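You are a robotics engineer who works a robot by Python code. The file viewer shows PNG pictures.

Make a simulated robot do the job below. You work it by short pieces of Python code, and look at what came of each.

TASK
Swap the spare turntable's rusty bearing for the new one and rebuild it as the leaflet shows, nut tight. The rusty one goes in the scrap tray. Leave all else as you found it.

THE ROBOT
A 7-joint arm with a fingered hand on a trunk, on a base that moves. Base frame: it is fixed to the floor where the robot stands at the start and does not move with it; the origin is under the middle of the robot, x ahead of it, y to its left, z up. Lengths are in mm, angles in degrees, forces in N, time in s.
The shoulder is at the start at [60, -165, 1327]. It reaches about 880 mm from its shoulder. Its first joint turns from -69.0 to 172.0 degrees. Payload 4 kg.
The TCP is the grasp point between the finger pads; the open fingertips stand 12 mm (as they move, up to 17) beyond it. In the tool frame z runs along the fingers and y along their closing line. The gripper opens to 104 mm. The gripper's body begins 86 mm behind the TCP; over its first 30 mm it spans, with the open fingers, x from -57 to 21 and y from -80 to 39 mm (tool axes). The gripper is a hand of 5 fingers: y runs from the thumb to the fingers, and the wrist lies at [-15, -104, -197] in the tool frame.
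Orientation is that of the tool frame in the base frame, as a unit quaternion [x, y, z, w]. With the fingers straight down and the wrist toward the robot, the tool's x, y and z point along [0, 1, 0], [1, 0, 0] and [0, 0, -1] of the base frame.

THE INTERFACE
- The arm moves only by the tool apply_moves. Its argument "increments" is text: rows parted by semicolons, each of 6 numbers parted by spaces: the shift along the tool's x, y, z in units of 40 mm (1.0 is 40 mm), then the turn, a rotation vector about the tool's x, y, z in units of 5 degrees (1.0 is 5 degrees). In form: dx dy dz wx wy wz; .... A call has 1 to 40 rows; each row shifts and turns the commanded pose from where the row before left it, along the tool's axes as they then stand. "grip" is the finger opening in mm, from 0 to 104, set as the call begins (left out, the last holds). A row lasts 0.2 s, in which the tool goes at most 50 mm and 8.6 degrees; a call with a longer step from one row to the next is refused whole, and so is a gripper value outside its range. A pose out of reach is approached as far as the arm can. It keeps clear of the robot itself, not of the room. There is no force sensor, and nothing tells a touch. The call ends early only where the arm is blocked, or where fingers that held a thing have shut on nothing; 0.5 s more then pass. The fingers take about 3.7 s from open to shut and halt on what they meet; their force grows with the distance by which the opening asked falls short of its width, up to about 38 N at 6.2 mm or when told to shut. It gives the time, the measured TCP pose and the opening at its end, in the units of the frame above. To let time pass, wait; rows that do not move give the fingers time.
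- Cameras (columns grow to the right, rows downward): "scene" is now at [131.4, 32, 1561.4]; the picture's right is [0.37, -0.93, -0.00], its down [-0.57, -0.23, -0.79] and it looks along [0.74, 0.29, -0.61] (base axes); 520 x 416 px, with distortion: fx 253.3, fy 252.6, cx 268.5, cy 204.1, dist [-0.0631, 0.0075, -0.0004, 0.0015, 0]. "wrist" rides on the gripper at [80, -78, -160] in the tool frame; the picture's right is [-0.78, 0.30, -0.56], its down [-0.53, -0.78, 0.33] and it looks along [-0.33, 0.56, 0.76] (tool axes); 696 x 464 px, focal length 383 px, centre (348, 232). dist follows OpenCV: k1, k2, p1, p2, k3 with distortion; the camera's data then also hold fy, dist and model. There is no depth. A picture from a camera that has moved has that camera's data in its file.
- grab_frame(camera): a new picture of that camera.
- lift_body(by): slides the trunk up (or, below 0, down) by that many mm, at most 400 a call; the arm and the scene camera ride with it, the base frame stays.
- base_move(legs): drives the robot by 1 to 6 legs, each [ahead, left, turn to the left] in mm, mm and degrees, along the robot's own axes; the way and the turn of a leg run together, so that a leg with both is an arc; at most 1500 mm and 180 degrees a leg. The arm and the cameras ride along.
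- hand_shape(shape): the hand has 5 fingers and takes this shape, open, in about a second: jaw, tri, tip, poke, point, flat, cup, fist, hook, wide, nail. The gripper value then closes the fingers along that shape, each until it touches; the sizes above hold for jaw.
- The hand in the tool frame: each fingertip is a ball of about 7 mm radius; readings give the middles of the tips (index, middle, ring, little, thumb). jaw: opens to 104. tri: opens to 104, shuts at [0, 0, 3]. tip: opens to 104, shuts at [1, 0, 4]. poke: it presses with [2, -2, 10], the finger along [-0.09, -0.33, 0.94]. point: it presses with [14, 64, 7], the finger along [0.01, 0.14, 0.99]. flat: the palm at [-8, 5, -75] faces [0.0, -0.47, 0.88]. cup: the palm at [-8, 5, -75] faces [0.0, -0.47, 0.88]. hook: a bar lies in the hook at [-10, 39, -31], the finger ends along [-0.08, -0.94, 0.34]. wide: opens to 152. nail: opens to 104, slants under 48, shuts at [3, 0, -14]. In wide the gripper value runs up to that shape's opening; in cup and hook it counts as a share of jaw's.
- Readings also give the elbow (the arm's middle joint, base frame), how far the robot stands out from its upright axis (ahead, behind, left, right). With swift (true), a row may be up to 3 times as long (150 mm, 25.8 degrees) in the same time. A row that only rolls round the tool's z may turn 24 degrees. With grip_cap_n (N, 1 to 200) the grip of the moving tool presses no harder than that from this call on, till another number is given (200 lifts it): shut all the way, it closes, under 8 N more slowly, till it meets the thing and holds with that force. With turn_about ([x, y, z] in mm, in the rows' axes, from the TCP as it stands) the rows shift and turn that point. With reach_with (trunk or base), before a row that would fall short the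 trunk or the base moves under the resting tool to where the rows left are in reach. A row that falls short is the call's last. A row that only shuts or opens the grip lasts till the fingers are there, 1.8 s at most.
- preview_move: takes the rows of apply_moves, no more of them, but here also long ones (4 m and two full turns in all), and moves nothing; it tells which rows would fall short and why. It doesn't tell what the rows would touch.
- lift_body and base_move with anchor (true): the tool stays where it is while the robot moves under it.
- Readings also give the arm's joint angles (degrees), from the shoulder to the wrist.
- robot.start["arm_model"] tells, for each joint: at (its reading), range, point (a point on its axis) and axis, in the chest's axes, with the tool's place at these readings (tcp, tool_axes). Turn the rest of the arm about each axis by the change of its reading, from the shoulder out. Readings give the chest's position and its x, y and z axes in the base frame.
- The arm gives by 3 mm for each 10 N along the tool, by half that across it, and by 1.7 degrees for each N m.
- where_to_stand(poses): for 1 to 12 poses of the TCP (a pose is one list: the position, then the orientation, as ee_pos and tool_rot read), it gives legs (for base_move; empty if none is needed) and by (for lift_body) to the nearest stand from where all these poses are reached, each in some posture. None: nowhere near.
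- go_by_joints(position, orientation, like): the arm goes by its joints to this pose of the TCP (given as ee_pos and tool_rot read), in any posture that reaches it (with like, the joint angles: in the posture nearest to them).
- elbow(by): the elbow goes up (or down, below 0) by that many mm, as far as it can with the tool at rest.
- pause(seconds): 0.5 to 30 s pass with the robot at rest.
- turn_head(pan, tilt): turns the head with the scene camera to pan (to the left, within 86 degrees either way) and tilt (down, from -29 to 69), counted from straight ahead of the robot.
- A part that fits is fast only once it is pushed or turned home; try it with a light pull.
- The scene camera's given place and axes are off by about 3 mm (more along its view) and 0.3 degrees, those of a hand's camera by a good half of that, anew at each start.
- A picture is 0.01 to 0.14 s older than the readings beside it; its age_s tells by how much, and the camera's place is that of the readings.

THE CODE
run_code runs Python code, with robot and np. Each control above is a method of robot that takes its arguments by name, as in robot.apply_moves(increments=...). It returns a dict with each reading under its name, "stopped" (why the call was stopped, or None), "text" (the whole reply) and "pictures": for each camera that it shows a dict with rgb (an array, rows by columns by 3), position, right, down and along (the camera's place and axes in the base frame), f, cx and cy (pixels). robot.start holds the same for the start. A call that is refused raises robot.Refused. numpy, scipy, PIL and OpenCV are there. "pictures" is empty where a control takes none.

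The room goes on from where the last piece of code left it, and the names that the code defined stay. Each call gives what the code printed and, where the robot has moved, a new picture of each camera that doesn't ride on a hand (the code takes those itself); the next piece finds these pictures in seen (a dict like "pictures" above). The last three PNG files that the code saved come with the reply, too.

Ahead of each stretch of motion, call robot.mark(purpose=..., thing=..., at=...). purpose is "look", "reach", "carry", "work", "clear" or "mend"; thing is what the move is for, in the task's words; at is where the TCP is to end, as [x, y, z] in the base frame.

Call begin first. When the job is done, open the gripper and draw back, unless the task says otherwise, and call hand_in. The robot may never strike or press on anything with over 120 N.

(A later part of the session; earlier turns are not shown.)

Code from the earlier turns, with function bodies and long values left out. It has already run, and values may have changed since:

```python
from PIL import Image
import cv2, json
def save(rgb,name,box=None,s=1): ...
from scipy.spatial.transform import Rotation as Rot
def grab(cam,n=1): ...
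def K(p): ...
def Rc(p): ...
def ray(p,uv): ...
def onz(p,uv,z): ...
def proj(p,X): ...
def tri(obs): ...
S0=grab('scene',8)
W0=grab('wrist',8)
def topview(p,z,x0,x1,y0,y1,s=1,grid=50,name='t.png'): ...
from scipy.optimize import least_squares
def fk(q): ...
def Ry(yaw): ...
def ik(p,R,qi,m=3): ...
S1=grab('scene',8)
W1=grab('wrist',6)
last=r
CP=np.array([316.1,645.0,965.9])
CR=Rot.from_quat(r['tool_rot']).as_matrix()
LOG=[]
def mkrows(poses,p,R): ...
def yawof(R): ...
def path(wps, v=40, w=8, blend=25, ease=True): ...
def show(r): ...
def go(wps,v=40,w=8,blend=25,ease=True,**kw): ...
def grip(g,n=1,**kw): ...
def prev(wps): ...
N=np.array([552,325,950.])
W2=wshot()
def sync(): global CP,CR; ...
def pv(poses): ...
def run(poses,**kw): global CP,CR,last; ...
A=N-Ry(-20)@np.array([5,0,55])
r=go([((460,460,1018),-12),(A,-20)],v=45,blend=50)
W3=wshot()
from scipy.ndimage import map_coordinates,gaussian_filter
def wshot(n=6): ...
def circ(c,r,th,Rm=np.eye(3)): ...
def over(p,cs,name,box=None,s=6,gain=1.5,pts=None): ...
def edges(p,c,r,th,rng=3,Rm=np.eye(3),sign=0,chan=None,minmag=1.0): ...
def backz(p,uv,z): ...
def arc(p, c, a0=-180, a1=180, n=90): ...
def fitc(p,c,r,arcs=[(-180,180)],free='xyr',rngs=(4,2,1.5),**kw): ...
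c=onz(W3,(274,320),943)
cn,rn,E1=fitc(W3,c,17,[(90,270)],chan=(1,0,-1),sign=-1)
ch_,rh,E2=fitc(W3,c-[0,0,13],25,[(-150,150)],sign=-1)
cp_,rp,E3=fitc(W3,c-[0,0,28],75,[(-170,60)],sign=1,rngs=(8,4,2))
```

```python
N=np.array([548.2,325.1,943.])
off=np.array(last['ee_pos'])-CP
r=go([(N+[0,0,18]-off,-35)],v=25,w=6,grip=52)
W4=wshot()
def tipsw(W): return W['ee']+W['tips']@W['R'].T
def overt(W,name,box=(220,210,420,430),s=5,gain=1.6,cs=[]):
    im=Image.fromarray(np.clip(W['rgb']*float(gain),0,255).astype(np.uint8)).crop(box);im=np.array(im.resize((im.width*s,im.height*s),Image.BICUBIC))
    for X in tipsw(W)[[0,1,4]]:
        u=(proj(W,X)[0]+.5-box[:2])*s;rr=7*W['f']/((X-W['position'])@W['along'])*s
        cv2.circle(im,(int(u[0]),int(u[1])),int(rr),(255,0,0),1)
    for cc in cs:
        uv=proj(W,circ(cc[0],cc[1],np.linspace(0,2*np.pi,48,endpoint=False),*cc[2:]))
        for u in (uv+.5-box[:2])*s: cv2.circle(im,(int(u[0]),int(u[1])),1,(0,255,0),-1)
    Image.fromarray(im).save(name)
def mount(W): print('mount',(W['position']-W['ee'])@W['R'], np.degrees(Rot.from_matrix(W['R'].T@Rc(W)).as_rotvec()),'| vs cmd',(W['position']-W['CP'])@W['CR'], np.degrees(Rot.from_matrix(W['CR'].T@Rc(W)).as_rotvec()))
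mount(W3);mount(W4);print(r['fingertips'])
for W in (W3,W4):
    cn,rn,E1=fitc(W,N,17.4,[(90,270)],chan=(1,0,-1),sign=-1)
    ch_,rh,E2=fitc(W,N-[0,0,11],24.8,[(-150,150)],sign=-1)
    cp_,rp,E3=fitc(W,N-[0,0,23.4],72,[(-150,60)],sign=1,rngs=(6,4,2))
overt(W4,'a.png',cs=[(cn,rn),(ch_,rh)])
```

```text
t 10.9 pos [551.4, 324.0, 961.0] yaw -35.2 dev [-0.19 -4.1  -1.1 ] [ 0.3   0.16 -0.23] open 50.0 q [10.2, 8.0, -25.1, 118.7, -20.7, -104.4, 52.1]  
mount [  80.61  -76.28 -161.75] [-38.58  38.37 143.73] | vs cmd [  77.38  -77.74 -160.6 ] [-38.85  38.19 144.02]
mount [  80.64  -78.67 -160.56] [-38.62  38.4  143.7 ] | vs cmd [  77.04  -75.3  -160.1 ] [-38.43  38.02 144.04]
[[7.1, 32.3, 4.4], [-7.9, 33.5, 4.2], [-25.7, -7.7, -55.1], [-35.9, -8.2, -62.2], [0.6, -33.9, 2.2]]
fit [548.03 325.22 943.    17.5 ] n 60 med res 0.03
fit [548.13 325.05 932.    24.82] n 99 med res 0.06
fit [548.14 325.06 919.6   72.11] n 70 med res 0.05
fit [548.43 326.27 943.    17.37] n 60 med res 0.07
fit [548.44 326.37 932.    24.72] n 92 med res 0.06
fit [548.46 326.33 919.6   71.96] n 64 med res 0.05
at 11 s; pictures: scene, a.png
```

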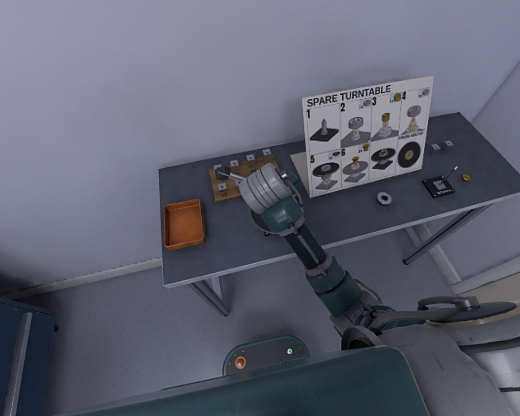

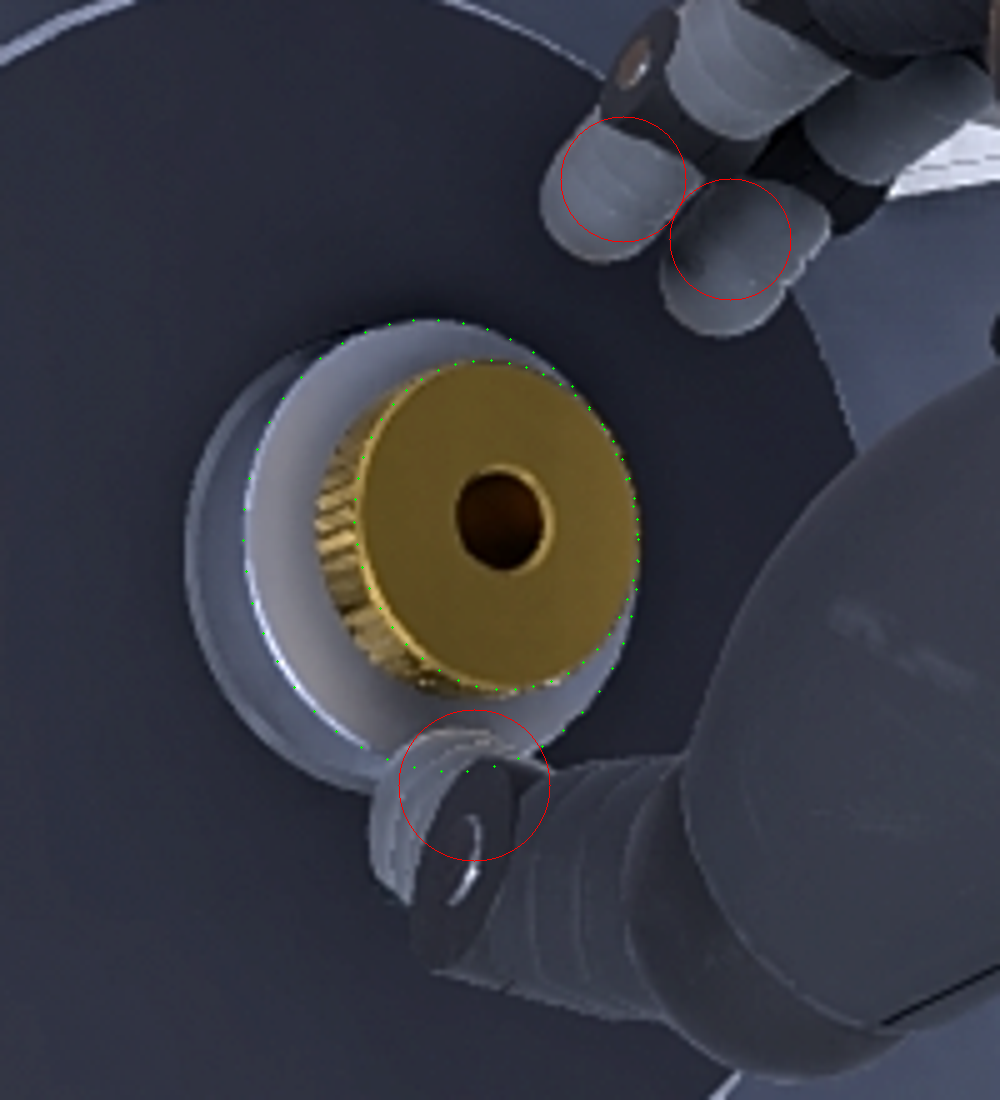

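```python
MR=Rot.from_rotvec(np.radians([-38.6,38.45,143.69])).as_matrix();MP=np.array([80,-77.6,-160.5])
def toolcam(W):
    p=dict(W);p['position']=MP;p['right'],p['down'],p['along']=MR.T;return p
def tool(W):
    R=Rc(W)@MR.T;return W['position']-R@MP,R
TC=toolcam(W4)
for X,uv in [(W4['tips'][0],(220+602/5-.5,210+200/5-.5)),(W4['tips'][1],(220+720/5-.5,210+278/5-.5)),(W4['tips'][4],(220+447/5-.5,210+812/5-.5)),(W3['tips'][0],(345,235.5)),(W3['tips'][1],(368,251.5))]:
    o,v=ray(TC,uv);print(X,o+v*((X-o)@v)-X)
for W in (W2,W3,W4):
    t,R=tool(W);print(t,t-W['CP'],W['ee']-W['CP'],np.degrees(Rot.from_matrix(R@W['CR'].T).as_rotvec()))
t,R=tool(W4);print((cn-t)@R)
for _,_,l in LOG:
    q=np.array(l['joint angles']);a,Ra,_,_=fk(q);print(np.array(l['chest position'])+np.array(l['chest axes']).T@a,l['ee_pos'],l['chest position'])
```

```text
[ 7.1 32.3  4.4] [ 0.35 -1.79  1.32]
[-7.9 33.5  4.2] [-1.52 -3.17  1.24]
[  0.6 -33.9   2.2] [ 0.76 -1.82  0.83]
[ 8.4 41.6  3.8] [-0.48 -1.91  1.14]
[-8.  42.3  4.5] [-1.44 -2.44  0.95]
[ 372.37  550.31 1013.94] [0.87 0.11 1.04] [0. 0. 0.] [ 0.04  0.1  -0.02]
[ 548.15  317.47 1005.06] [-2.14 -2.83  0.06] [-3.39 -3.   -1.1 ] [-0.04  0.15 -0.39]
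[550.76 325.15 961.06] [-0.83 -2.95 -1.04] [-0.19 -4.1  -1.1 ] [ 0.31  0.2  -0.25]
[-0.47 -2.44 18.07]
[ 372.29  549.02 1012.64] [371.5, 550.2, 1012.9] [82.6, 436.4, 1326.4]
[ 548.86  317.26 1005.04] [546.9, 317.3, 1003.9] [84.4, 435.7, 1326.6]
[552.14 324.88 961.35] [551.4, 324.0, 961.0] [84.3, 435.9, 1326.6]
at 11 s; pictures: none, as the robot has not moved
```

```python
r=go([(CP+[-0.6,0.1,-17.5],None)],v=12)
W5=wshot()
r=grip(24)
W6=wshot()
for W in (W5,W6):
    cn,rn,E1=fitc(W,N,17.4,[(140,230),(-60,60)],chan=(1,0,-1),sign=-1) if 0 else fitc(W,N,17.4,[(110,250)],chan=(1,0,-1),sign=-1)
    cp_,rp,E3=fitc(W,N-[0,0,23.4],72,[(-120,60)],sign=1,rngs=(6,4,2))
    t,R=tool(W);print(t,t-W['CP'],(cn-t)@R)
overt(W5,'a.png',box=(240,200,440,400));overt(W6,'b.png',box=(240,200,440,400));print(r['text'])
```

```text
t 11.9 pos [550.5, 325.5, 943.9] yaw -35.2 dev [-0.49 -2.7  -0.7 ] [ 0.3   0.16 -0.23] open 50.8 q [8.4, 8.2, -25.4, 117.1, -21.2, -101.4, 53.5]  
t 13.0 pos [550.4, 325.3, 944.2] yaw -35.2 dev [-0.59 -2.9  -0.4 ] [ 0.3   0.16 -0.23] open 32.6 q [8.4, 8.2, -25.4, 117.1, -21.1, -101.4, 53.4]  
tips [[8.6, 23.1, 4.4], [-8.9, 24.4, 3.9], [-25.3, -7.0, -58.1], [-36.1, -8.3, -64.9], [0.3, -22.4, 3.5]]
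fit [550.1  325.27 943.    17.06] n 46 med res 0.06
fit [550.04 325.69 919.6   71.99] n 57 med res 0.05
[551.16 325.62 943.19] [ 0.17 -2.59 -1.41] [-0.89 -0.66  0.19]
fit [549.99 325.33 943.    17.12] n 46 med res 0.08
fit [549.63 325.96 919.6   72.02] n 56 med res 0.05
[551.03 325.43 943.43] [ 0.04 -2.78 -1.17] [-0.68 -0.79  0.43]
time_s: 13.0
ee_pos: [550.4, 325.3, 944.2]
tool_rot: [0.888, 0.46, 0.0, -0.003]
opening: 32.6
shape: tri
fingertips: [[8.6, 23.1, 4.4], [-8.9, 24.4, 3.9], [-25.3, -7.0, -58.1], [-36.1, -8.3, -64.9], [0.3, -22.4, 3.5]]
joint angles: [8.4, 8.2, -25.4, 117.1, -21.1, -101.4, 53.4]
elbow: [207.6, 231.8, 996.3]
joints allow a turn about the tool's z of: [40.0, -270.0]
trunk travel left (down, up): [-822.0, 88.0]
robot x, y, heading: [85.9, 438.8, -0.1]
stands out: [520.0, 240.0, 240.0, 271.0]
chest position: [84.2, 435.9, 1326.6]
chest axes: [[1.0, -0.0035, -0.0015], [0.0035, 1.0, 0.0016], [0.0015, -0.0016, 1.0]]
head pan, tilt: [-11.9, 57.9]
at 13 s; pictures: scene, a.png, b.png
```

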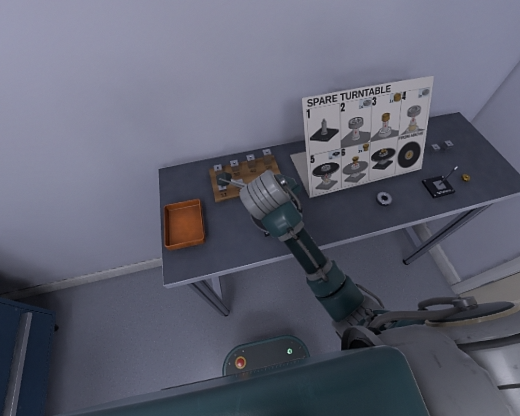

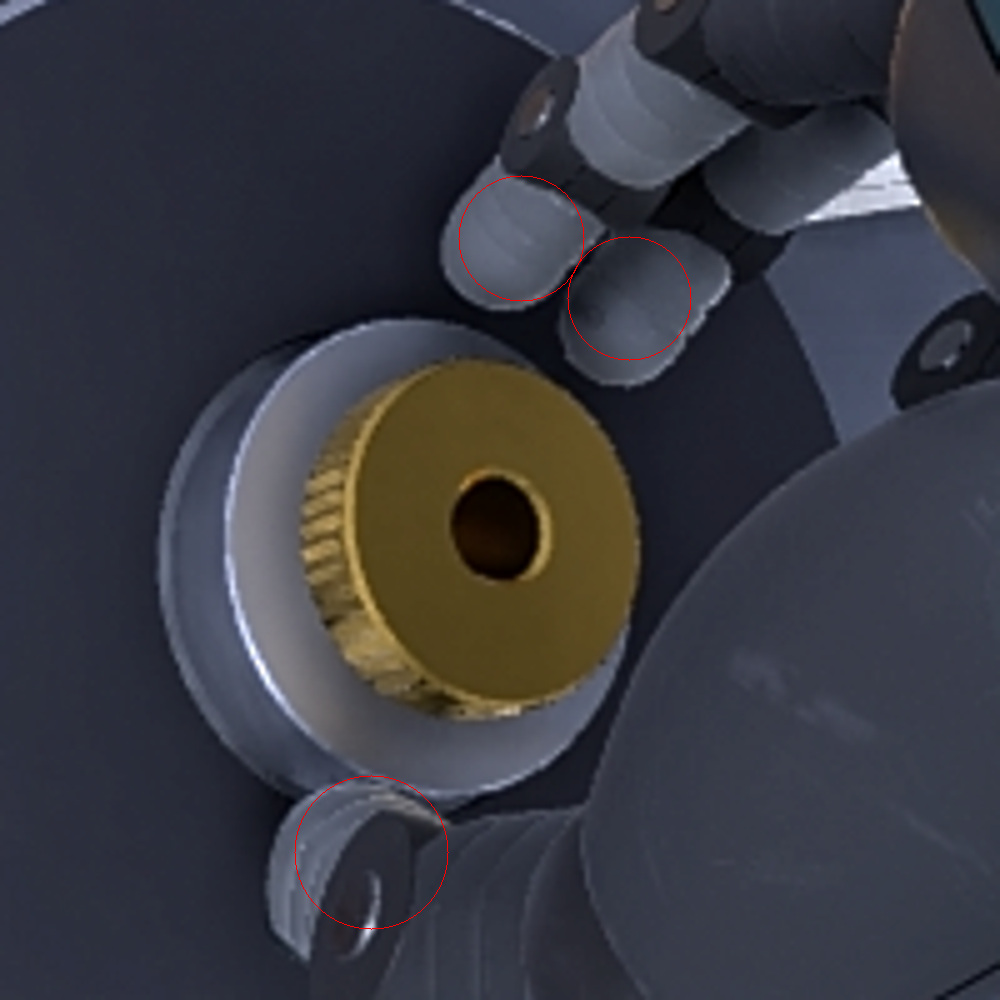

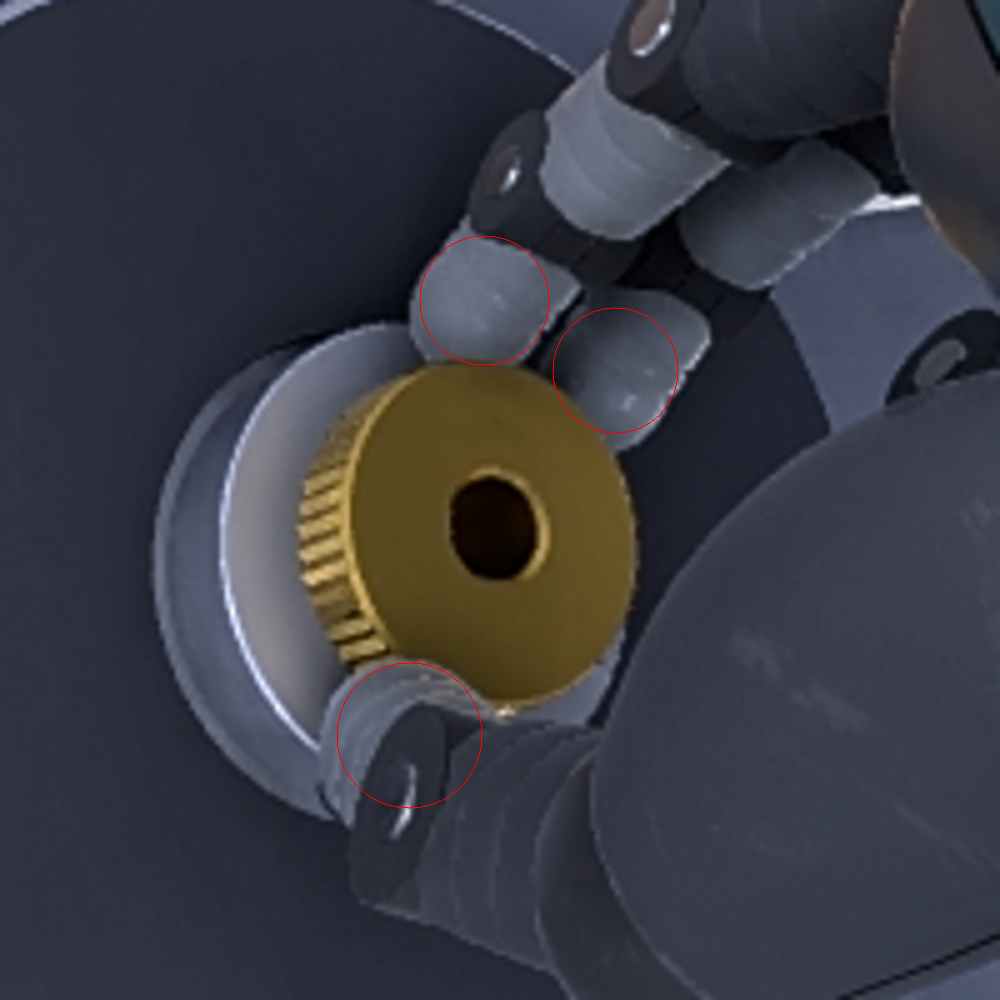

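```python
def roll(deg,pitch=0,about=(0,0,0),step=15,ease=True):
    n=int(np.ceil(abs(deg)/step));wt=np.r_[.4,np.ones(n-1),.6] if ease else np.ones(n)
    s=np.cumsum(wt)/wt.sum()*deg;a=np.array(about,float);c=CP+CR@a;out=[]
    for d in s:
        R=CR@Rot.from_euler('z',-d,degrees=True).as_matrix()
        out.append((c-R@a+[0,0,pitch*d/360],R))
    return out
robot.mark(purpose='work',thing='nut (unscrew)',at=[551,325,944])
r=run(roll(110,1.5,(0,1.2,0),step=8))
W7=wshot()
def nutfit(W,zn=943):
    cn,rn,E1=fitc(W,np.r_[onz(W,(339.5,305),zn)[:2],zn],17.2,[(70,110),(185,250)],chan=(1,0,-1),sign=-1)
    t,R=tool(W);print('tool',t,t-W['CP'],np.degrees(Rot.from_matrix(R@W['CR'].T).as_rotvec()),'nut in tool',(cn-t)@R)
    return cn
cp_,rp,E3=fitc(W7,np.array([551,325,919.6]),72,[(-120,60)],sign=1,rngs=(8,4,2))
t,R=tool(W7);print(t,t-CP);print(r['fingertips'])
overt(W7,'b.png',box=(240,200,440,400));save(W7['rgb'],'w.png',s=2)
```

```text
t 16.5 pos [547.6, 323.4, 943.9] yaw 74.9 dev [-4.06 -2.95 -1.16] [ 0.48  0.17 -0.06] open 26.9 q [23.8, 40.9, -31.8, 104.2, 72.1, -73.2, -42.6]  
fit [549.8  320.91 919.6   71.84] n 56 med res 0.05
[546.63 322.72 943.92] [-5.04 -3.63 -1.13]
[[9.3, 18.6, 3.9], [-8.9, 24.4, 3.9], [-25.6, -3.8, -65.6], [-37.4, -5.7, -69.5], [-0.4, -20.5, 1.8]]
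at 17 s; pictures: scene, b.png, w.png
```

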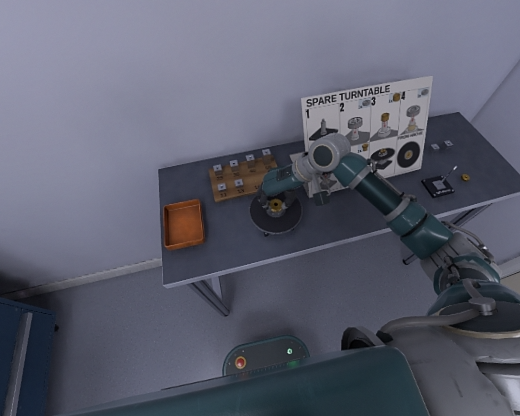

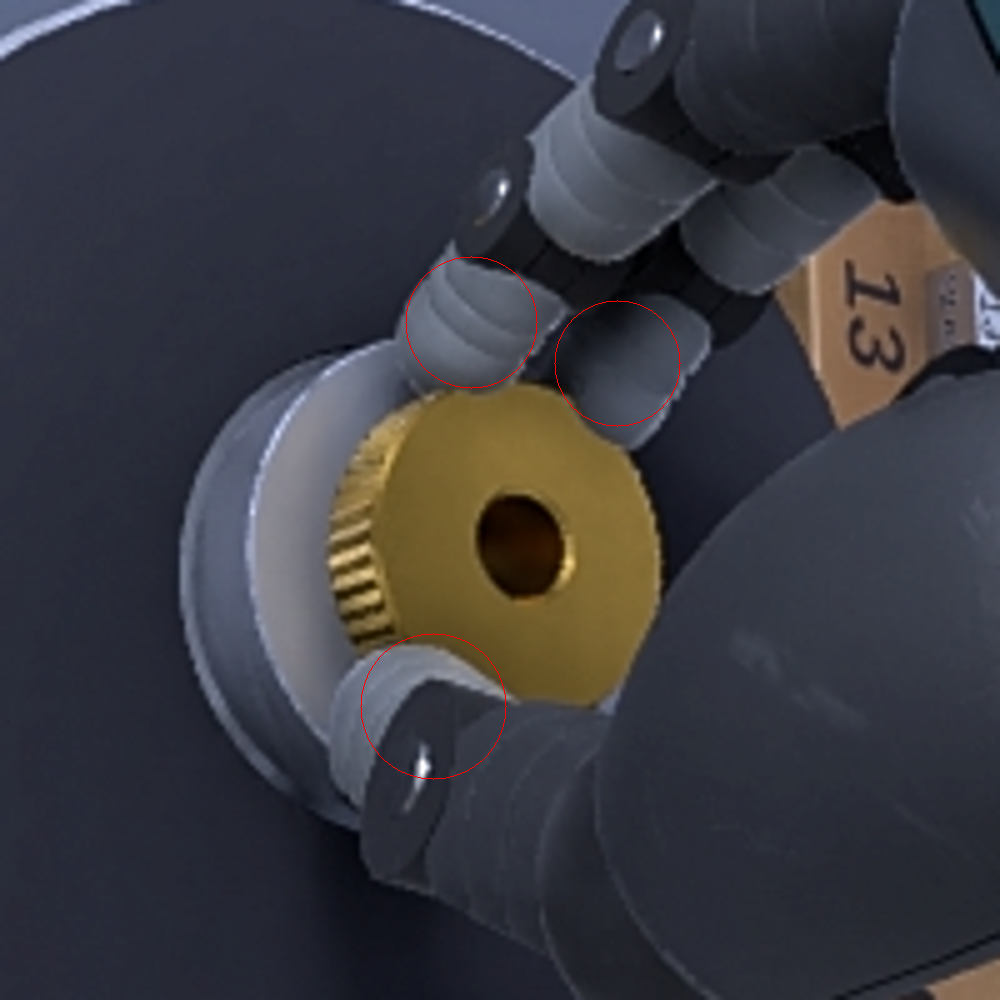

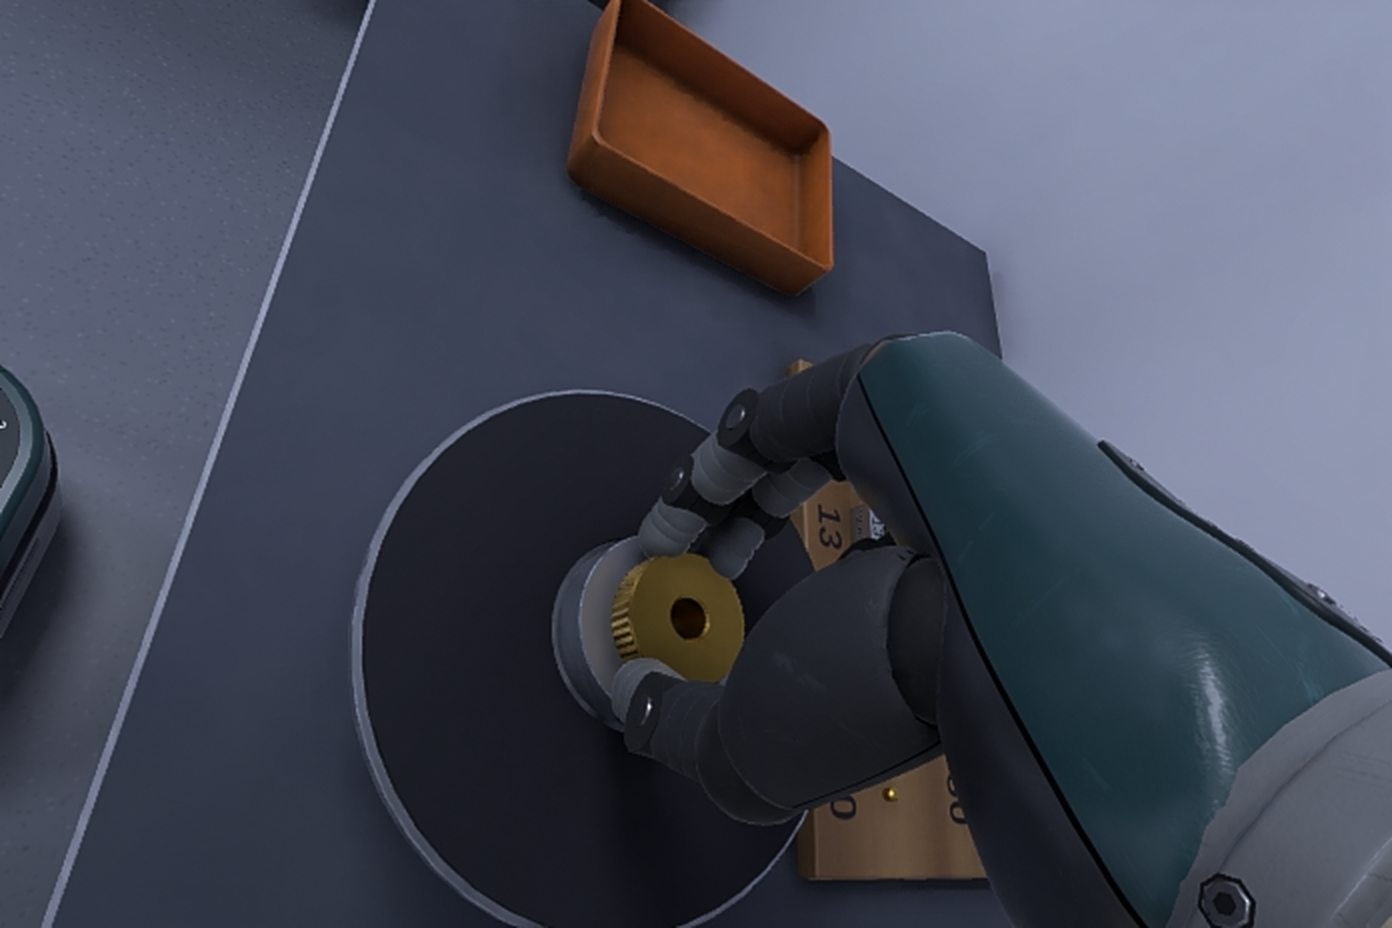

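```python
print(r['text'])
for cp,cr,l in LOG[1:]:
    q=np.array(l['joint angles']);a,Ra,_,_=fk(q);print(np.array(l['chest position'])+np.array(l['chest axes']).T@a-cp,l['ee_pos']-cp,l['chest position'],l['chest axes'][2])
for W in (W5,W6,W7): mount(W)
def rect(p,z,x0,x1,y0,y1,s=2):
    xs=x1-np.arange(int((x1-x0)*s))/s;ys=y1-np.arange(int((y1-y0)*s))/s
    Y,X=np.meshgrid(ys,xs);P=np.c_[X.ravel(),Y.ravel(),np.full(X.size,z)]
    uv=proj(p,P).reshape(X.shape+(2,)).astype(np.float32)
    return cv2.remap(np.ascontiguousarray(p['rgb']),uv[...,0],uv[...,1],cv2.INTER_CUBIC)
ims=[rect(W,861,640,820,250,520,2) for W in (W1,W2,W3,W4,W5,W7)]
save(np.clip(np.vstack([np.hstack(ims[:3]),np.hstack(ims[3:])])*1.6,0,255),'a.png')
save(W5['rgb'],'w.png',s=2)
```

```text
time_s: 16.5
ee_pos: [547.6, 323.4, 943.9]
tool_rot: [0.131, 0.991, 0.004, -0.002]
opening: 26.9
shape: tri
fingertips: [[9.3, 18.6, 3.9], [-8.9, 24.4, 3.9], [-25.6, -3.8, -65.6], [-37.4, -5.7, -69.5], [-0.4, -20.5, 1.8]]
joint angles: [23.8, 40.9, -31.8, 104.2, 72.1, -73.2, -42.6]
elbow: [262.4, 59.6, 1091.5]
joints allow a turn about the tool's z of: [150.0, -160.0]
trunk travel left (down, up): [-822.0, 88.0]
robot x, y, heading: [85.9, 438.7, -0.1]
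stands out: [532.0, 240.0, 240.0, 464.0]
chest position: [82.7, 433.7, 1327.2]
chest axes: [[1.0, -0.0039, -0.0007], [0.0039, 1.0, 0.0028], [0.0006, -0.0029, 1.0]]
head pan, tilt: [-11.9, 57.9]
[-1.43 -3.04  0.04] [-3.39 -3.   -1.1 ] [84.4, 435.7, 1326.6] [0.0017, -0.0017, 1.0]
[ 0.55 -3.22 -0.75] [-0.19 -4.1  -1.1 ] [84.3, 435.9, 1326.6] [0.0016, -0.0016, 1.0]
[-0.38 -2.36 -1.35] [-0.49 -2.7  -0.7 ] [84.2, 435.9, 1326.6] [0.0015, -0.0016, 1.0]
[-0.54 -2.06 -1.5 ] [-0.59 -2.9  -0.4 ] [84.2, 435.9, 1326.6] [0.0015, -0.0016, 1.0]
[-5.14 -3.09 -0.32] [-4.06 -2.95 -1.16] [82.7, 433.7, 1327.2] [0.0006, -0.0029, 1.0]
mount [  80.52  -77.11 -159.77] [-38.63  38.48 143.75] | vs cmd [  77.89  -74.79 -159.7 ] [-38.44  38.1  144.09]
mount [  80.38  -77.14 -159.77] [-38.57  38.48 143.74] | vs cmd [  77.53  -74.78 -160.  ] [-38.38  38.1  144.09]
mount [  80.91  -78.25 -160.58] [-38.63  38.28 143.61] | vs cmd [  83.35  -83.26 -159.24] [-38.46  38.92 143.74]
at 17 s; pictures: a.png, w.png
```

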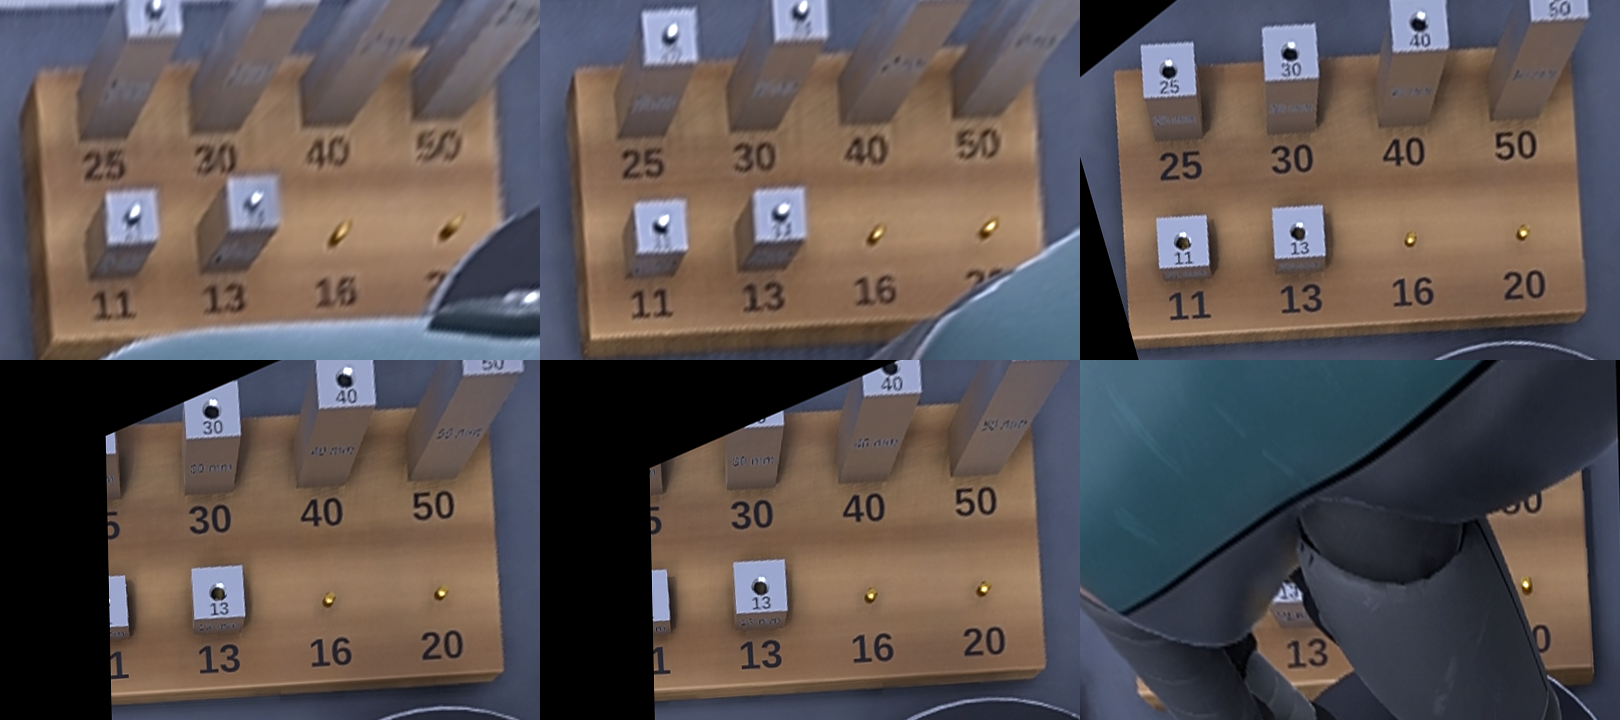

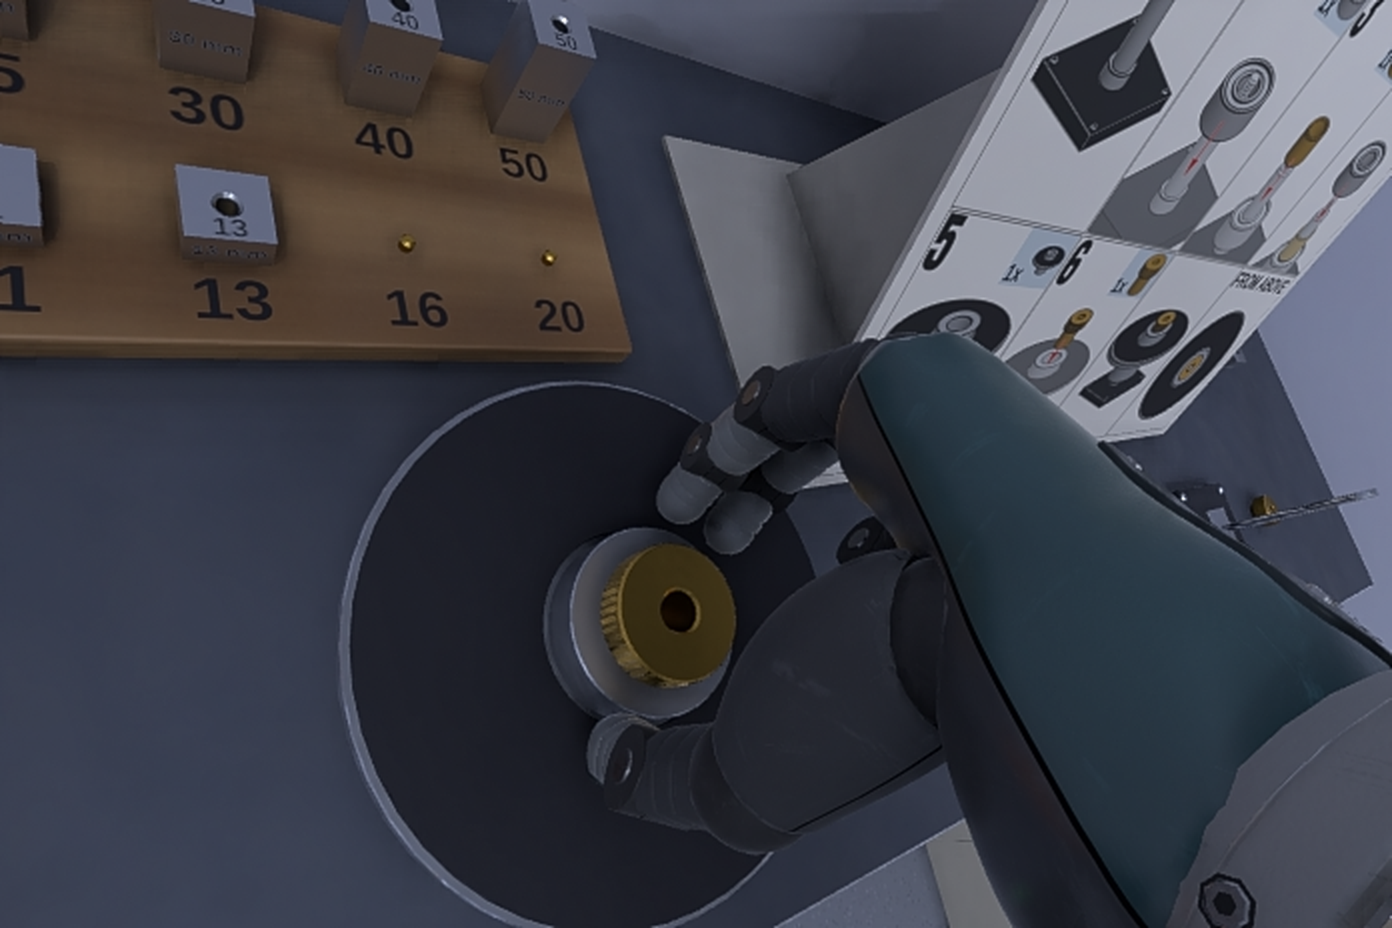

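```python
HM=np.zeros((464,696),np.uint8)
cv2.fillPoly(HM,[np.array([(315,250),(345,200),(375,172),(440,160),(485,162),(555,215),(696,320),(696,464),(270,464),(270,400),(285,360),(295,290)])],1)
def patch(p,X,e1,e2,h,res):
    a=np.arange(-h,h+1)*res;A,B=np.meshgrid(a,a)
    uv=proj(p,X+A.ravel()[:,None]*e1+B.ravel()[:,None]*e2).reshape(A.shape+(2,)).astype(np.float32)
    if 'g' not in p: p['g']=p['rgb'].astype(np.float32).mean(2)
    return cv2.remap(p['g'],uv[...,0],uv[...,1],cv2.INTER_CUBIC),uv
def visible(p,X,uv):
    if (X-p['position'])@p['along']<50: return False
    if uv[...,0].min()<1 or uv[...,0].max()>694 or uv[...,1].min()<1 or uv[...,1].max()>462: return False
    return not HM[uv[...,1].astype(int),uv[...,0].astype(int)].any()
def match(L,p,sr=20,thr=.8):
    X,e1,e2,h,res=L['X0'],L['e1'],L['e2'],L['h'],L['res']
    t,uv=patch(L['ref'],X,e1,e2,h,res)
    _,uv=patch(p,X,e1,e2,h,res)
    if not visible(p,X,uv): return None
    im,_=patch(p,X,e1,e2,h+sr,res)
    m=cv2.matchTemplate(cv2.GaussianBlur(im,(0,0),1.2),cv2.GaussianBlur(t,(0,0),1.2),cv2.TM_CCOEFF_NORMED)
    i,j=np.unravel_index(m.argmax(),m.shape)
    if m[i,j]<thr or min(i,j)==0 or max(i,j)==2*sr: return None
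    di=.5*(m[i-1,j]-m[i+1,j])/(m[i-1,j]-2*m[i,j]+m[i+1,j]);dj=.5*(m[i,j-1]-m[i,j+1])/(m[i,j-1]-2*m[i,j]+m[i,j+1])
    return proj(p,X+(j+dj-sr)*res*e1+(i+di-sr)*res*e2)[0]
LM=[];ex,ey,ez=np.eye(3)
for uv in [(160,146),(317,196),(446,240),(557,275),(116,297),(292,337),(434,371),(554,399)]:
    LM.append(dict(X0=onz(W3,np.array(uv)/2,860.5),e1=ex,e2=ey,h=24,res=.5,ref=W3,kind='board'))
for uv,hh in [((175,52),25),((338,104),30),((479,143),40),((603,177),50),((133,224),11),((306,269),13)]:
    LM.append(dict(X0=onz(W3,np.array(uv)/2,860.5+hh),e1=ex,e2=ey,h=28,res=.5,ref=W3,kind='block'))
LL=np.array([604,199.7,854.]);LR=np.array([636,-219.8,854]);LT=np.array([754,211,1118.])
e1=(LR-LL)/np.linalg.norm(LR-LL);e2=LT-LL;e2-=e1*(e1@e2);e2/=np.linalg.norm(e2)
for a in np.arange(25,420,38):
    for b in np.arange(30,300,38):
        X=LL+a*e1+b*e2
        for ref in (W0,W3,W4,W2):
            t,uv=patch(ref,X,e1,e2,18,1.)
            if visible(ref,X,uv):
                gy,gx=np.gradient(cv2.GaussianBlur(t,(0,0),1.5));ev=np.linalg.eigvalsh(np.array([[(gx*gx).mean(),(gx*gy).mean()],[(gx*gy).mean(),(gy*gy).mean()]]))
                if ev[0]>8: LM.append(dict(X0=X,e1=e1,e2=e2,h=18,res=1.,ref=ref,kind='leaf'))
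                break
SH=[W0,W1,W2,W3,W4,W5,W6,W7]
def lmobs(W):
    W['obs']={}
    for k,L in enumerate(LM):
        u=match(L,W)
        if u is not None: W['obs'][k]=u
    return len(W['obs'])
print(len(LM),[lmobs(W) for W in SH]);print([list(W['obs']) for W in SH])
ims=[rect(W,852,420,700,380,600,2).astype(np.float32).mean(2) for W in (W2,W3,W5,W7)]
ims=[cv2.GaussianBlur(i,(0,0),2)-cv2.GaussianBlur(i,(0,0),16) for i in ims]
save(np.clip(np.hstack(ims)*50+128,0,255),'a.png')
```

```text
69 [35, 4, 40, 36, 37, 37, 37, 0]
[[14, 15, 20, 21, 25, 26, 27, 32, 33, 34, 35, 40, 41, 42, 43, 44, 47, 48, 49, 50, 51, 53, 54, 55, 56, 58, 59, 60, 61, 62, 63, 64, 65, 67, 68], [0, 2, 16, 22], [0, 1, 2, 3, 4, 5, 8, 9, 12, 13, 16, 17, 18, 19, 22, 23, 24, 27, 28, 29, 30, 34, 35, 36, 37, 42, 43, 44, 45, 49, 50, 51, 54, 55, 58, 59, 60, 61, 63, 64], [0, 1, 2, 3, 4, 5, 6, 7, 8, 9, 10, 11, 12, 13, 19, 24, 29, 30, 31, 36, 37, 38, 39, 44, 45, 46, 51, 52, 55, 56, 57, 61, 62, 64, 65, 68], [1, 2, 3, 5, 6, 7, 11, 13, 17, 18, 23, 28, 29, 35, 36, 37, 42, 43, 44, 45, 49, 50, 51, 54, 55, 56, 58, 59, 60, 61, 62, 63, 64, 65, 66, 67, 68], [1, 2, 3, 5, 6, 7, 13, 17, 18, 23, 27, 28, 29, 34, 35, 36, 42, 43, 44, 45, 48, 49, 50, 51, 53, 54, 55, 56, 58, 59, 60, 61, 63, 64, 65, 67, 68], [1, 2, 3, 5, 6, 7, 13, 17, 18, 23, 27, 28, 29, 34, 35, 36, 42, 43, 44, 45, 48, 49, 50, 51, 53, 54, 55, 56, 58, 59, 60, 61, 63, 64, 65, 67, 68], []]
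at 17 s; pictures: a.png
```

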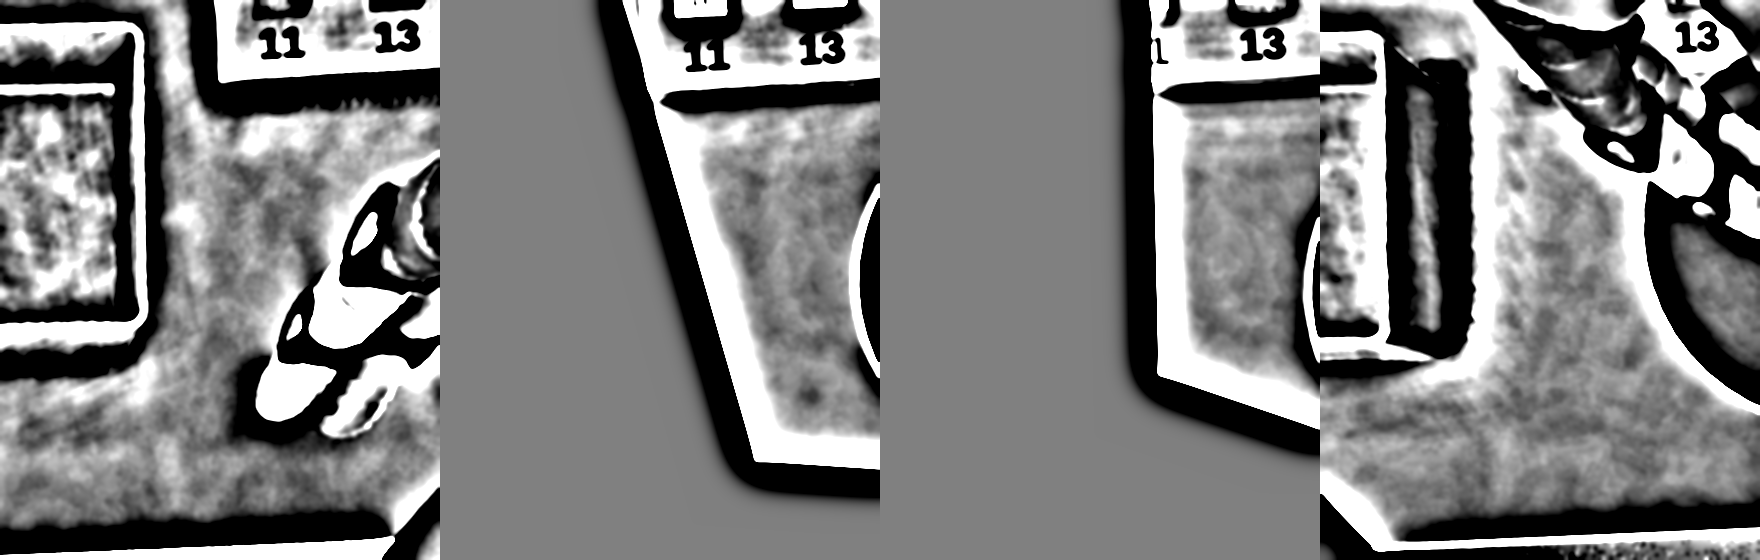

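```python
def forceobs(W,ks,thr=.7):
    global HM
    h=HM;HM=np.zeros_like(h)
    for k in ks:
        u=match(LM[k],W,thr=thr)
        if u is not None: W['obs'][k]=u
    HM=h;print(list(W['obs']))
forceobs(W7,[5]);forceobs(W1,[0,1,2,3,4,5,6]);forceobs(W2,[6])
def ledges(p,A,B,n=40,rng=5,sign=0,mask=True,minmag=4):
    X=A+np.linspace(0,1,n)[:,None]*(B-A);X=X[(X-p['position'])@p['along']>50]
    if len(X)<2: return np.zeros((0,2))
    uv=proj(p,X);t=uv[-1]-uv[0];t/=np.linalg.norm(t);nn=np.array([t[1],-t[0]])
    img=gaussian_filter(p['rgb'].astype(float).mean(2),.6);s=np.arange(-rng,rng+.01,.1);out=[]
    for u in uv:
        if not(8<u[0]<688 and 8<u[1]<456) or (mask and HM[int(u[1]),int(u[0])]):continue
        v=np.mean([map_coordinates(img,(u+k*t+s[:,None]*nn)[:,::-1].T,order=3) for k in (-2,0,2)],0);g=np.gradient(v,.1);g=g*sign if sign else abs(g)
        j=g.argmax()
        if 0<j<len(s)-1 and g[j]>minmag: out.append(u+s[j]*nn)
    return np.array(out).reshape(-1,2)
EA,EB=onz(W7,(187,0),852),onz(W7,(27,463),852);print(EA,EB)
d=(EB-EA)/(EB[1]-EA[1]);EA,EB=EA+d*(640-EA[1]),EA+d*(-300-EA[1])
def edgeobs(W): W['lines']={'front':ledges(W,EA,EB,50,6,sign=-1)};return len(W['lines']['front'])
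print([edgeobs(W) for W in SH])
for W in SH: W['raw']=(np.array(W['position']),Rot.from_matrix(Rc(W)).as_matrix());W['circ']={}
def platobs(W,c,arcs=[(-120,60)]):
    c1,r1,E=fitc(W,np.r_[c[:2],c[2]],72,arcs,sign=1,rngs=(8,4,2));W['circ']['mat']=E[::2]
    c2,r2,E=fitc(W,c1+[0,0,12.4],24.8,[(-60,60)],sign=-1,rngs=(2,1.5));W['circ']['hub']=E[::3]
for W in (W3,W4,W5,W6,W7): platobs(W,np.array([549.5,324,919.6]))
c1,r1,E=fitc(W0,np.array([549.5,323,919.6]),72,[(-10,80)],sign=1,rngs=(3,2),free='xy');W0['circ']['mat']=E
ims=[]
for W in (W0,W1,W2,W7):
    im=np.clip(W['rgb']*1.5,0,255).astype(np.uint8)
    for u in list(W['lines']['front'])+[u for E in W['circ'].values() for u in E]+list(W['obs'].values()): cv2.circle(im,(int(round(u[0])),int(round(u[1]))),1,(255,0,0),-1)
    ims.append(im)
save(np.vstack([np.hstack(ims[:2]),np.hstack(ims[2:])]),'a.png')
```

```text
[5]
[0, 2, 16, 22, 1, 3, 4, 5, 6]
[0, 1, 2, 3, 4, 5, 8, 9, 12, 13, 16, 17, 18, 19, 22, 23, 24, 27, 28, 29, 30, 34, 35, 36, 37, 42, 43, 44, 45, 49, 50, 51, 54, 55, 58, 59, 60, 61, 63, 64, 6]
[426.92 573.55 852.  ] [442.98 241.13 852.  ]
[13, 1, 8, 0, 0, 0, 0, 17]
fit [548.14 325.02 919.6   72.14] n 60 med res 0.04
fit [548.23 324.93 932.    24.95] n 40 med res 0.05
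fit [548.46 326.36 919.6   71.94] n 58 med res 0.06
fit [548.41 326.17 932.    24.91] n 36 med res 0.04
fit [550.04 325.69 919.6   71.99] n 57 med res 0.05
fit [550.06 325.81 932.    24.65] n 40 med res 0.03
fit [549.63 325.97 919.6   72.01] n 56 med res 0.05
fit [549.5  325.43 932.    25.28] n 37 med res 0.05
fit [549.79 320.9  919.6   71.84] n 56 med res 0.05
fit [550.07 321.02 932.    24.97] n 34 med res 0.06
fit [545.66 321.43 919.6   72.  ] n 28 med res 0.25
at 17 s; pictures: a.png
```

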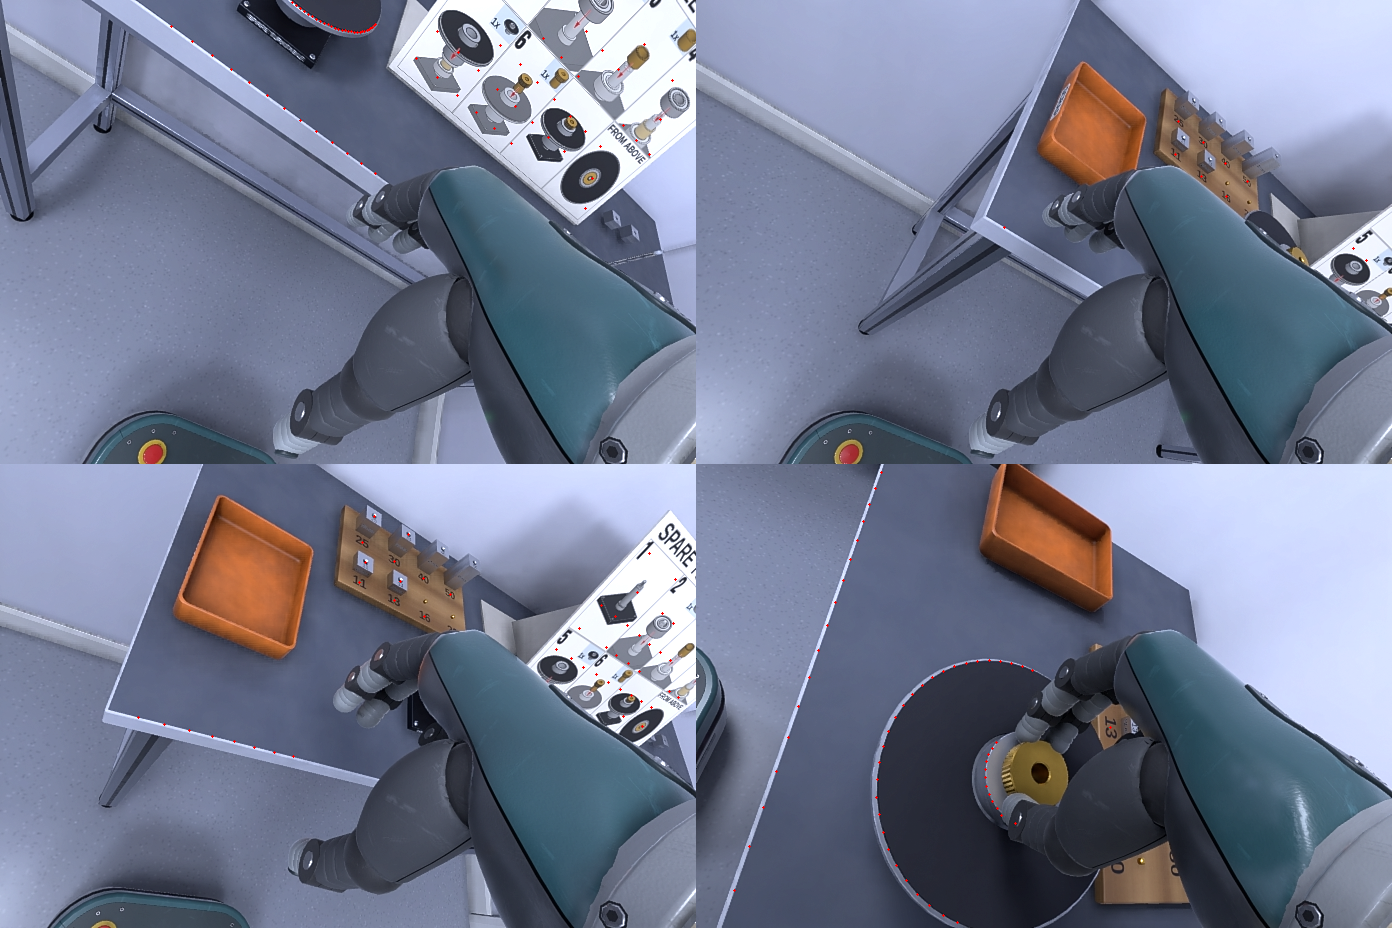

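```python
LM.append(dict(X0=np.array([702.2,299,863.3]),e1=ex,e2=ey,h=10,res=.5,ref=W3,kind='manual'));kp=len(LM)-1
def blob(W,X):
    u=proj(W,X)[0].round().astype(int);a=W['rgb'][u[1]-9:u[1]+10,u[0]-9:u[0]+10].astype(float)
    sc=gaussian_filter(1-a[...,2]/(a[...,0]+5),.7);m=np.clip(sc-np.median(sc)-.08,0,.1);yy,xx=np.mgrid[-9:10,-9:10]
    return u+np.array([(m*xx).sum(),(m*yy).sum()])/m.sum()
for W in SH[1:]: W['obs'][kp]=blob(W,LM[kp]['X0']);print(W['obs'][kp])
CIR={'mat':[919.,72.],'hub':[931.,25.]};AXI=np.array([550.,324.]);LIN={'front':np.array([440.,-.048,852.])};MO=np.zeros(6)
for L in LM: L['X']=L['X0'].copy()
def pose(W,mo,d):
    p,R=W['raw'];return p+R@mo[:3]+d[:3],Rot.from_rotvec(np.radians(d[3:])).as_matrix()@R@Rot.from_rotvec(np.radians(mo[3:])).as_matrix()
FF=383.4;CC=np.array([347.5,231.5])
def shotres(W,p,R,Xs,axi,cir,lin):
    o=[]
    if W['obs']:
        ks=list(W['obs']);c=(Xs[ks]-p)@R;o.append(((c[:,:2]/c[:,2:]*FF+CC-np.array([W['obs'][k] for k in ks]))/.25).ravel())
    for k,E in W['circ'].items():
        z,rr=cir[k];v=np.c_[(E-CC)/FF,np.ones(len(E))]@R.T;s=(z-p[2])/v[:,2];X=p+v*s[:,None]
        o.append((np.linalg.norm(X[:,:2]-axi,axis=1)-rr)*FF/s/.6)
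    for k,E in W['lines'].items():
        if len(E)==0: continue
        x0,sl,z=lin[k];n=np.cross(np.array([x0,300,z])-p,[sl,1,0])@R
        o.append(np.c_[(E-CC)/FF,np.ones(len(E))]@n/np.linalg.norm(n[:2])*FF/.6)
    return np.concatenate(o) if o else np.zeros(0)
def BA(sp=.5,sr=.08):
    global MO,AXI
    ck=list(CIR);nL=len(LM);nS=len(SH)
    x0=np.r_[MO,AXI,np.ravel([CIR[k] for k in ck]),LIN['front'],np.ravel([L['X'] for L in LM]),np.ravel([W.get('d',np.zeros(6)) for W in SH])]
    X0=np.array([L['X0'] for L in LM])
    def un(x):
        i=8+2*len(ck);return x[:6],x[6:8],dict(zip(ck,x[8:i].reshape(-1,2))),{'front':x[i:i+3]},x[i+3:i+3+3*nL].reshape(-1,3),x[i+3+3*nL:].reshape(-1,6)
    def f(x):
        mo,axi,cir,lin,Xs,ds=un(x);o=[mo/np.array([1.5]*3+[.2]*3),((Xs-X0)/30).ravel()]
        for W,d in zip(SH,ds):
            o.append(d/np.array([sp]*3+[sr]*3)/W.get('loose',1));e=shotres(W,*pose(W,mo,d),Xs,axi,cir,lin);o.append(e/(1+(e/2)**2)**.25)
        return np.concatenate(o)
    s=least_squares(f,x0,x_scale='jac',max_nfev=25);mo,axi,cir,lin,Xs,ds=un(s.x)
    sd=np.sqrt(np.diag(np.linalg.pinv(s.jac.T@s.jac)))
    MO,AXI=mo,axi;CIR.update(cir);LIN.update(lin)
    for L,X in zip(LM,Xs):L['X']=X
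    print('mount',mo,'+-',sd[:6],'axis',axi,sd[6:10],cir,lin)
    for i,(W,d) in enumerate(zip(SH,ds)):
        W['d']=d;p,R=pose(W,mo,d);W['position']=p;W['right'],W['down'],W['along']=R.T
        e=shotres(W,p,R,Xs,axi,cir,lin);print(i,d,'res',len(e),np.median(abs(e)).round(2) if len(e) else '')
W0['loose']=3
BA()
print([L['X'][2].round(1) for L in LM[:14]]);print('mount shift in tool',MR@MO[:3])
```

```text
[552.06 202.21]
[451.5  153.54]
[277.62 175.42]
[263.83 141.6 ]
[273.71 128.93]
[273.47 128.88]
[444.21 396.9 ]
mount [ 0.18 -1.44  0.65  0.09 -0.01 -0.13] +- [0.88 0.62 1.1  0.08 0.07 0.09] axis [551.13 323.73] [0.39 0.37 1.44 0.15] {'mat': array([916.99,  72.99]), 'hub': array([929.79,  25.17])} {'front': array([439.4 ,  -0.05, 848.62])}
0 [ 0.49  0.83  0.13  0.1   0.17 -0.09] res 111 0.11
1 [-0.07  0.17 -0.02  0.01 -0.    0.  ] res 21 0.13
2 [ 0.1  -0.03 -0.29  0.    0.01 -0.01] res 92 0.13
3 [ 0.54 -0.17  0.06  0.03 -0.03 -0.01] res 118 0.09
4 [ 0.68 -0.47  0.19  0.01 -0.05 -0.06] res 117 0.16
5 [-0.83  0.31 -0.04 -0.04  0.04  0.04] res 119 0.16
6 [-0.39  0.12  0.08 -0.03  0.09  0.02] res 117 0.25
7 [-0.13 -0.03  0.02  0.04  0.02  0.04] res 61 0.13
[np.float64(861.6), np.float64(861.5), np.float64(861.4), np.float64(861.4), np.float64(861.6), np.float64(861.1), np.float64(861.5), np.float64(861.9), np.float64(886.5), np.float64(891.3), np.float64(901.8), np.float64(910.9), np.float64(872.6), np.float64(874.6)]
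mount shift in tool [ 0.42  1.54 -0.09]
at 17 s; pictures: none, as the robot has not moved
```

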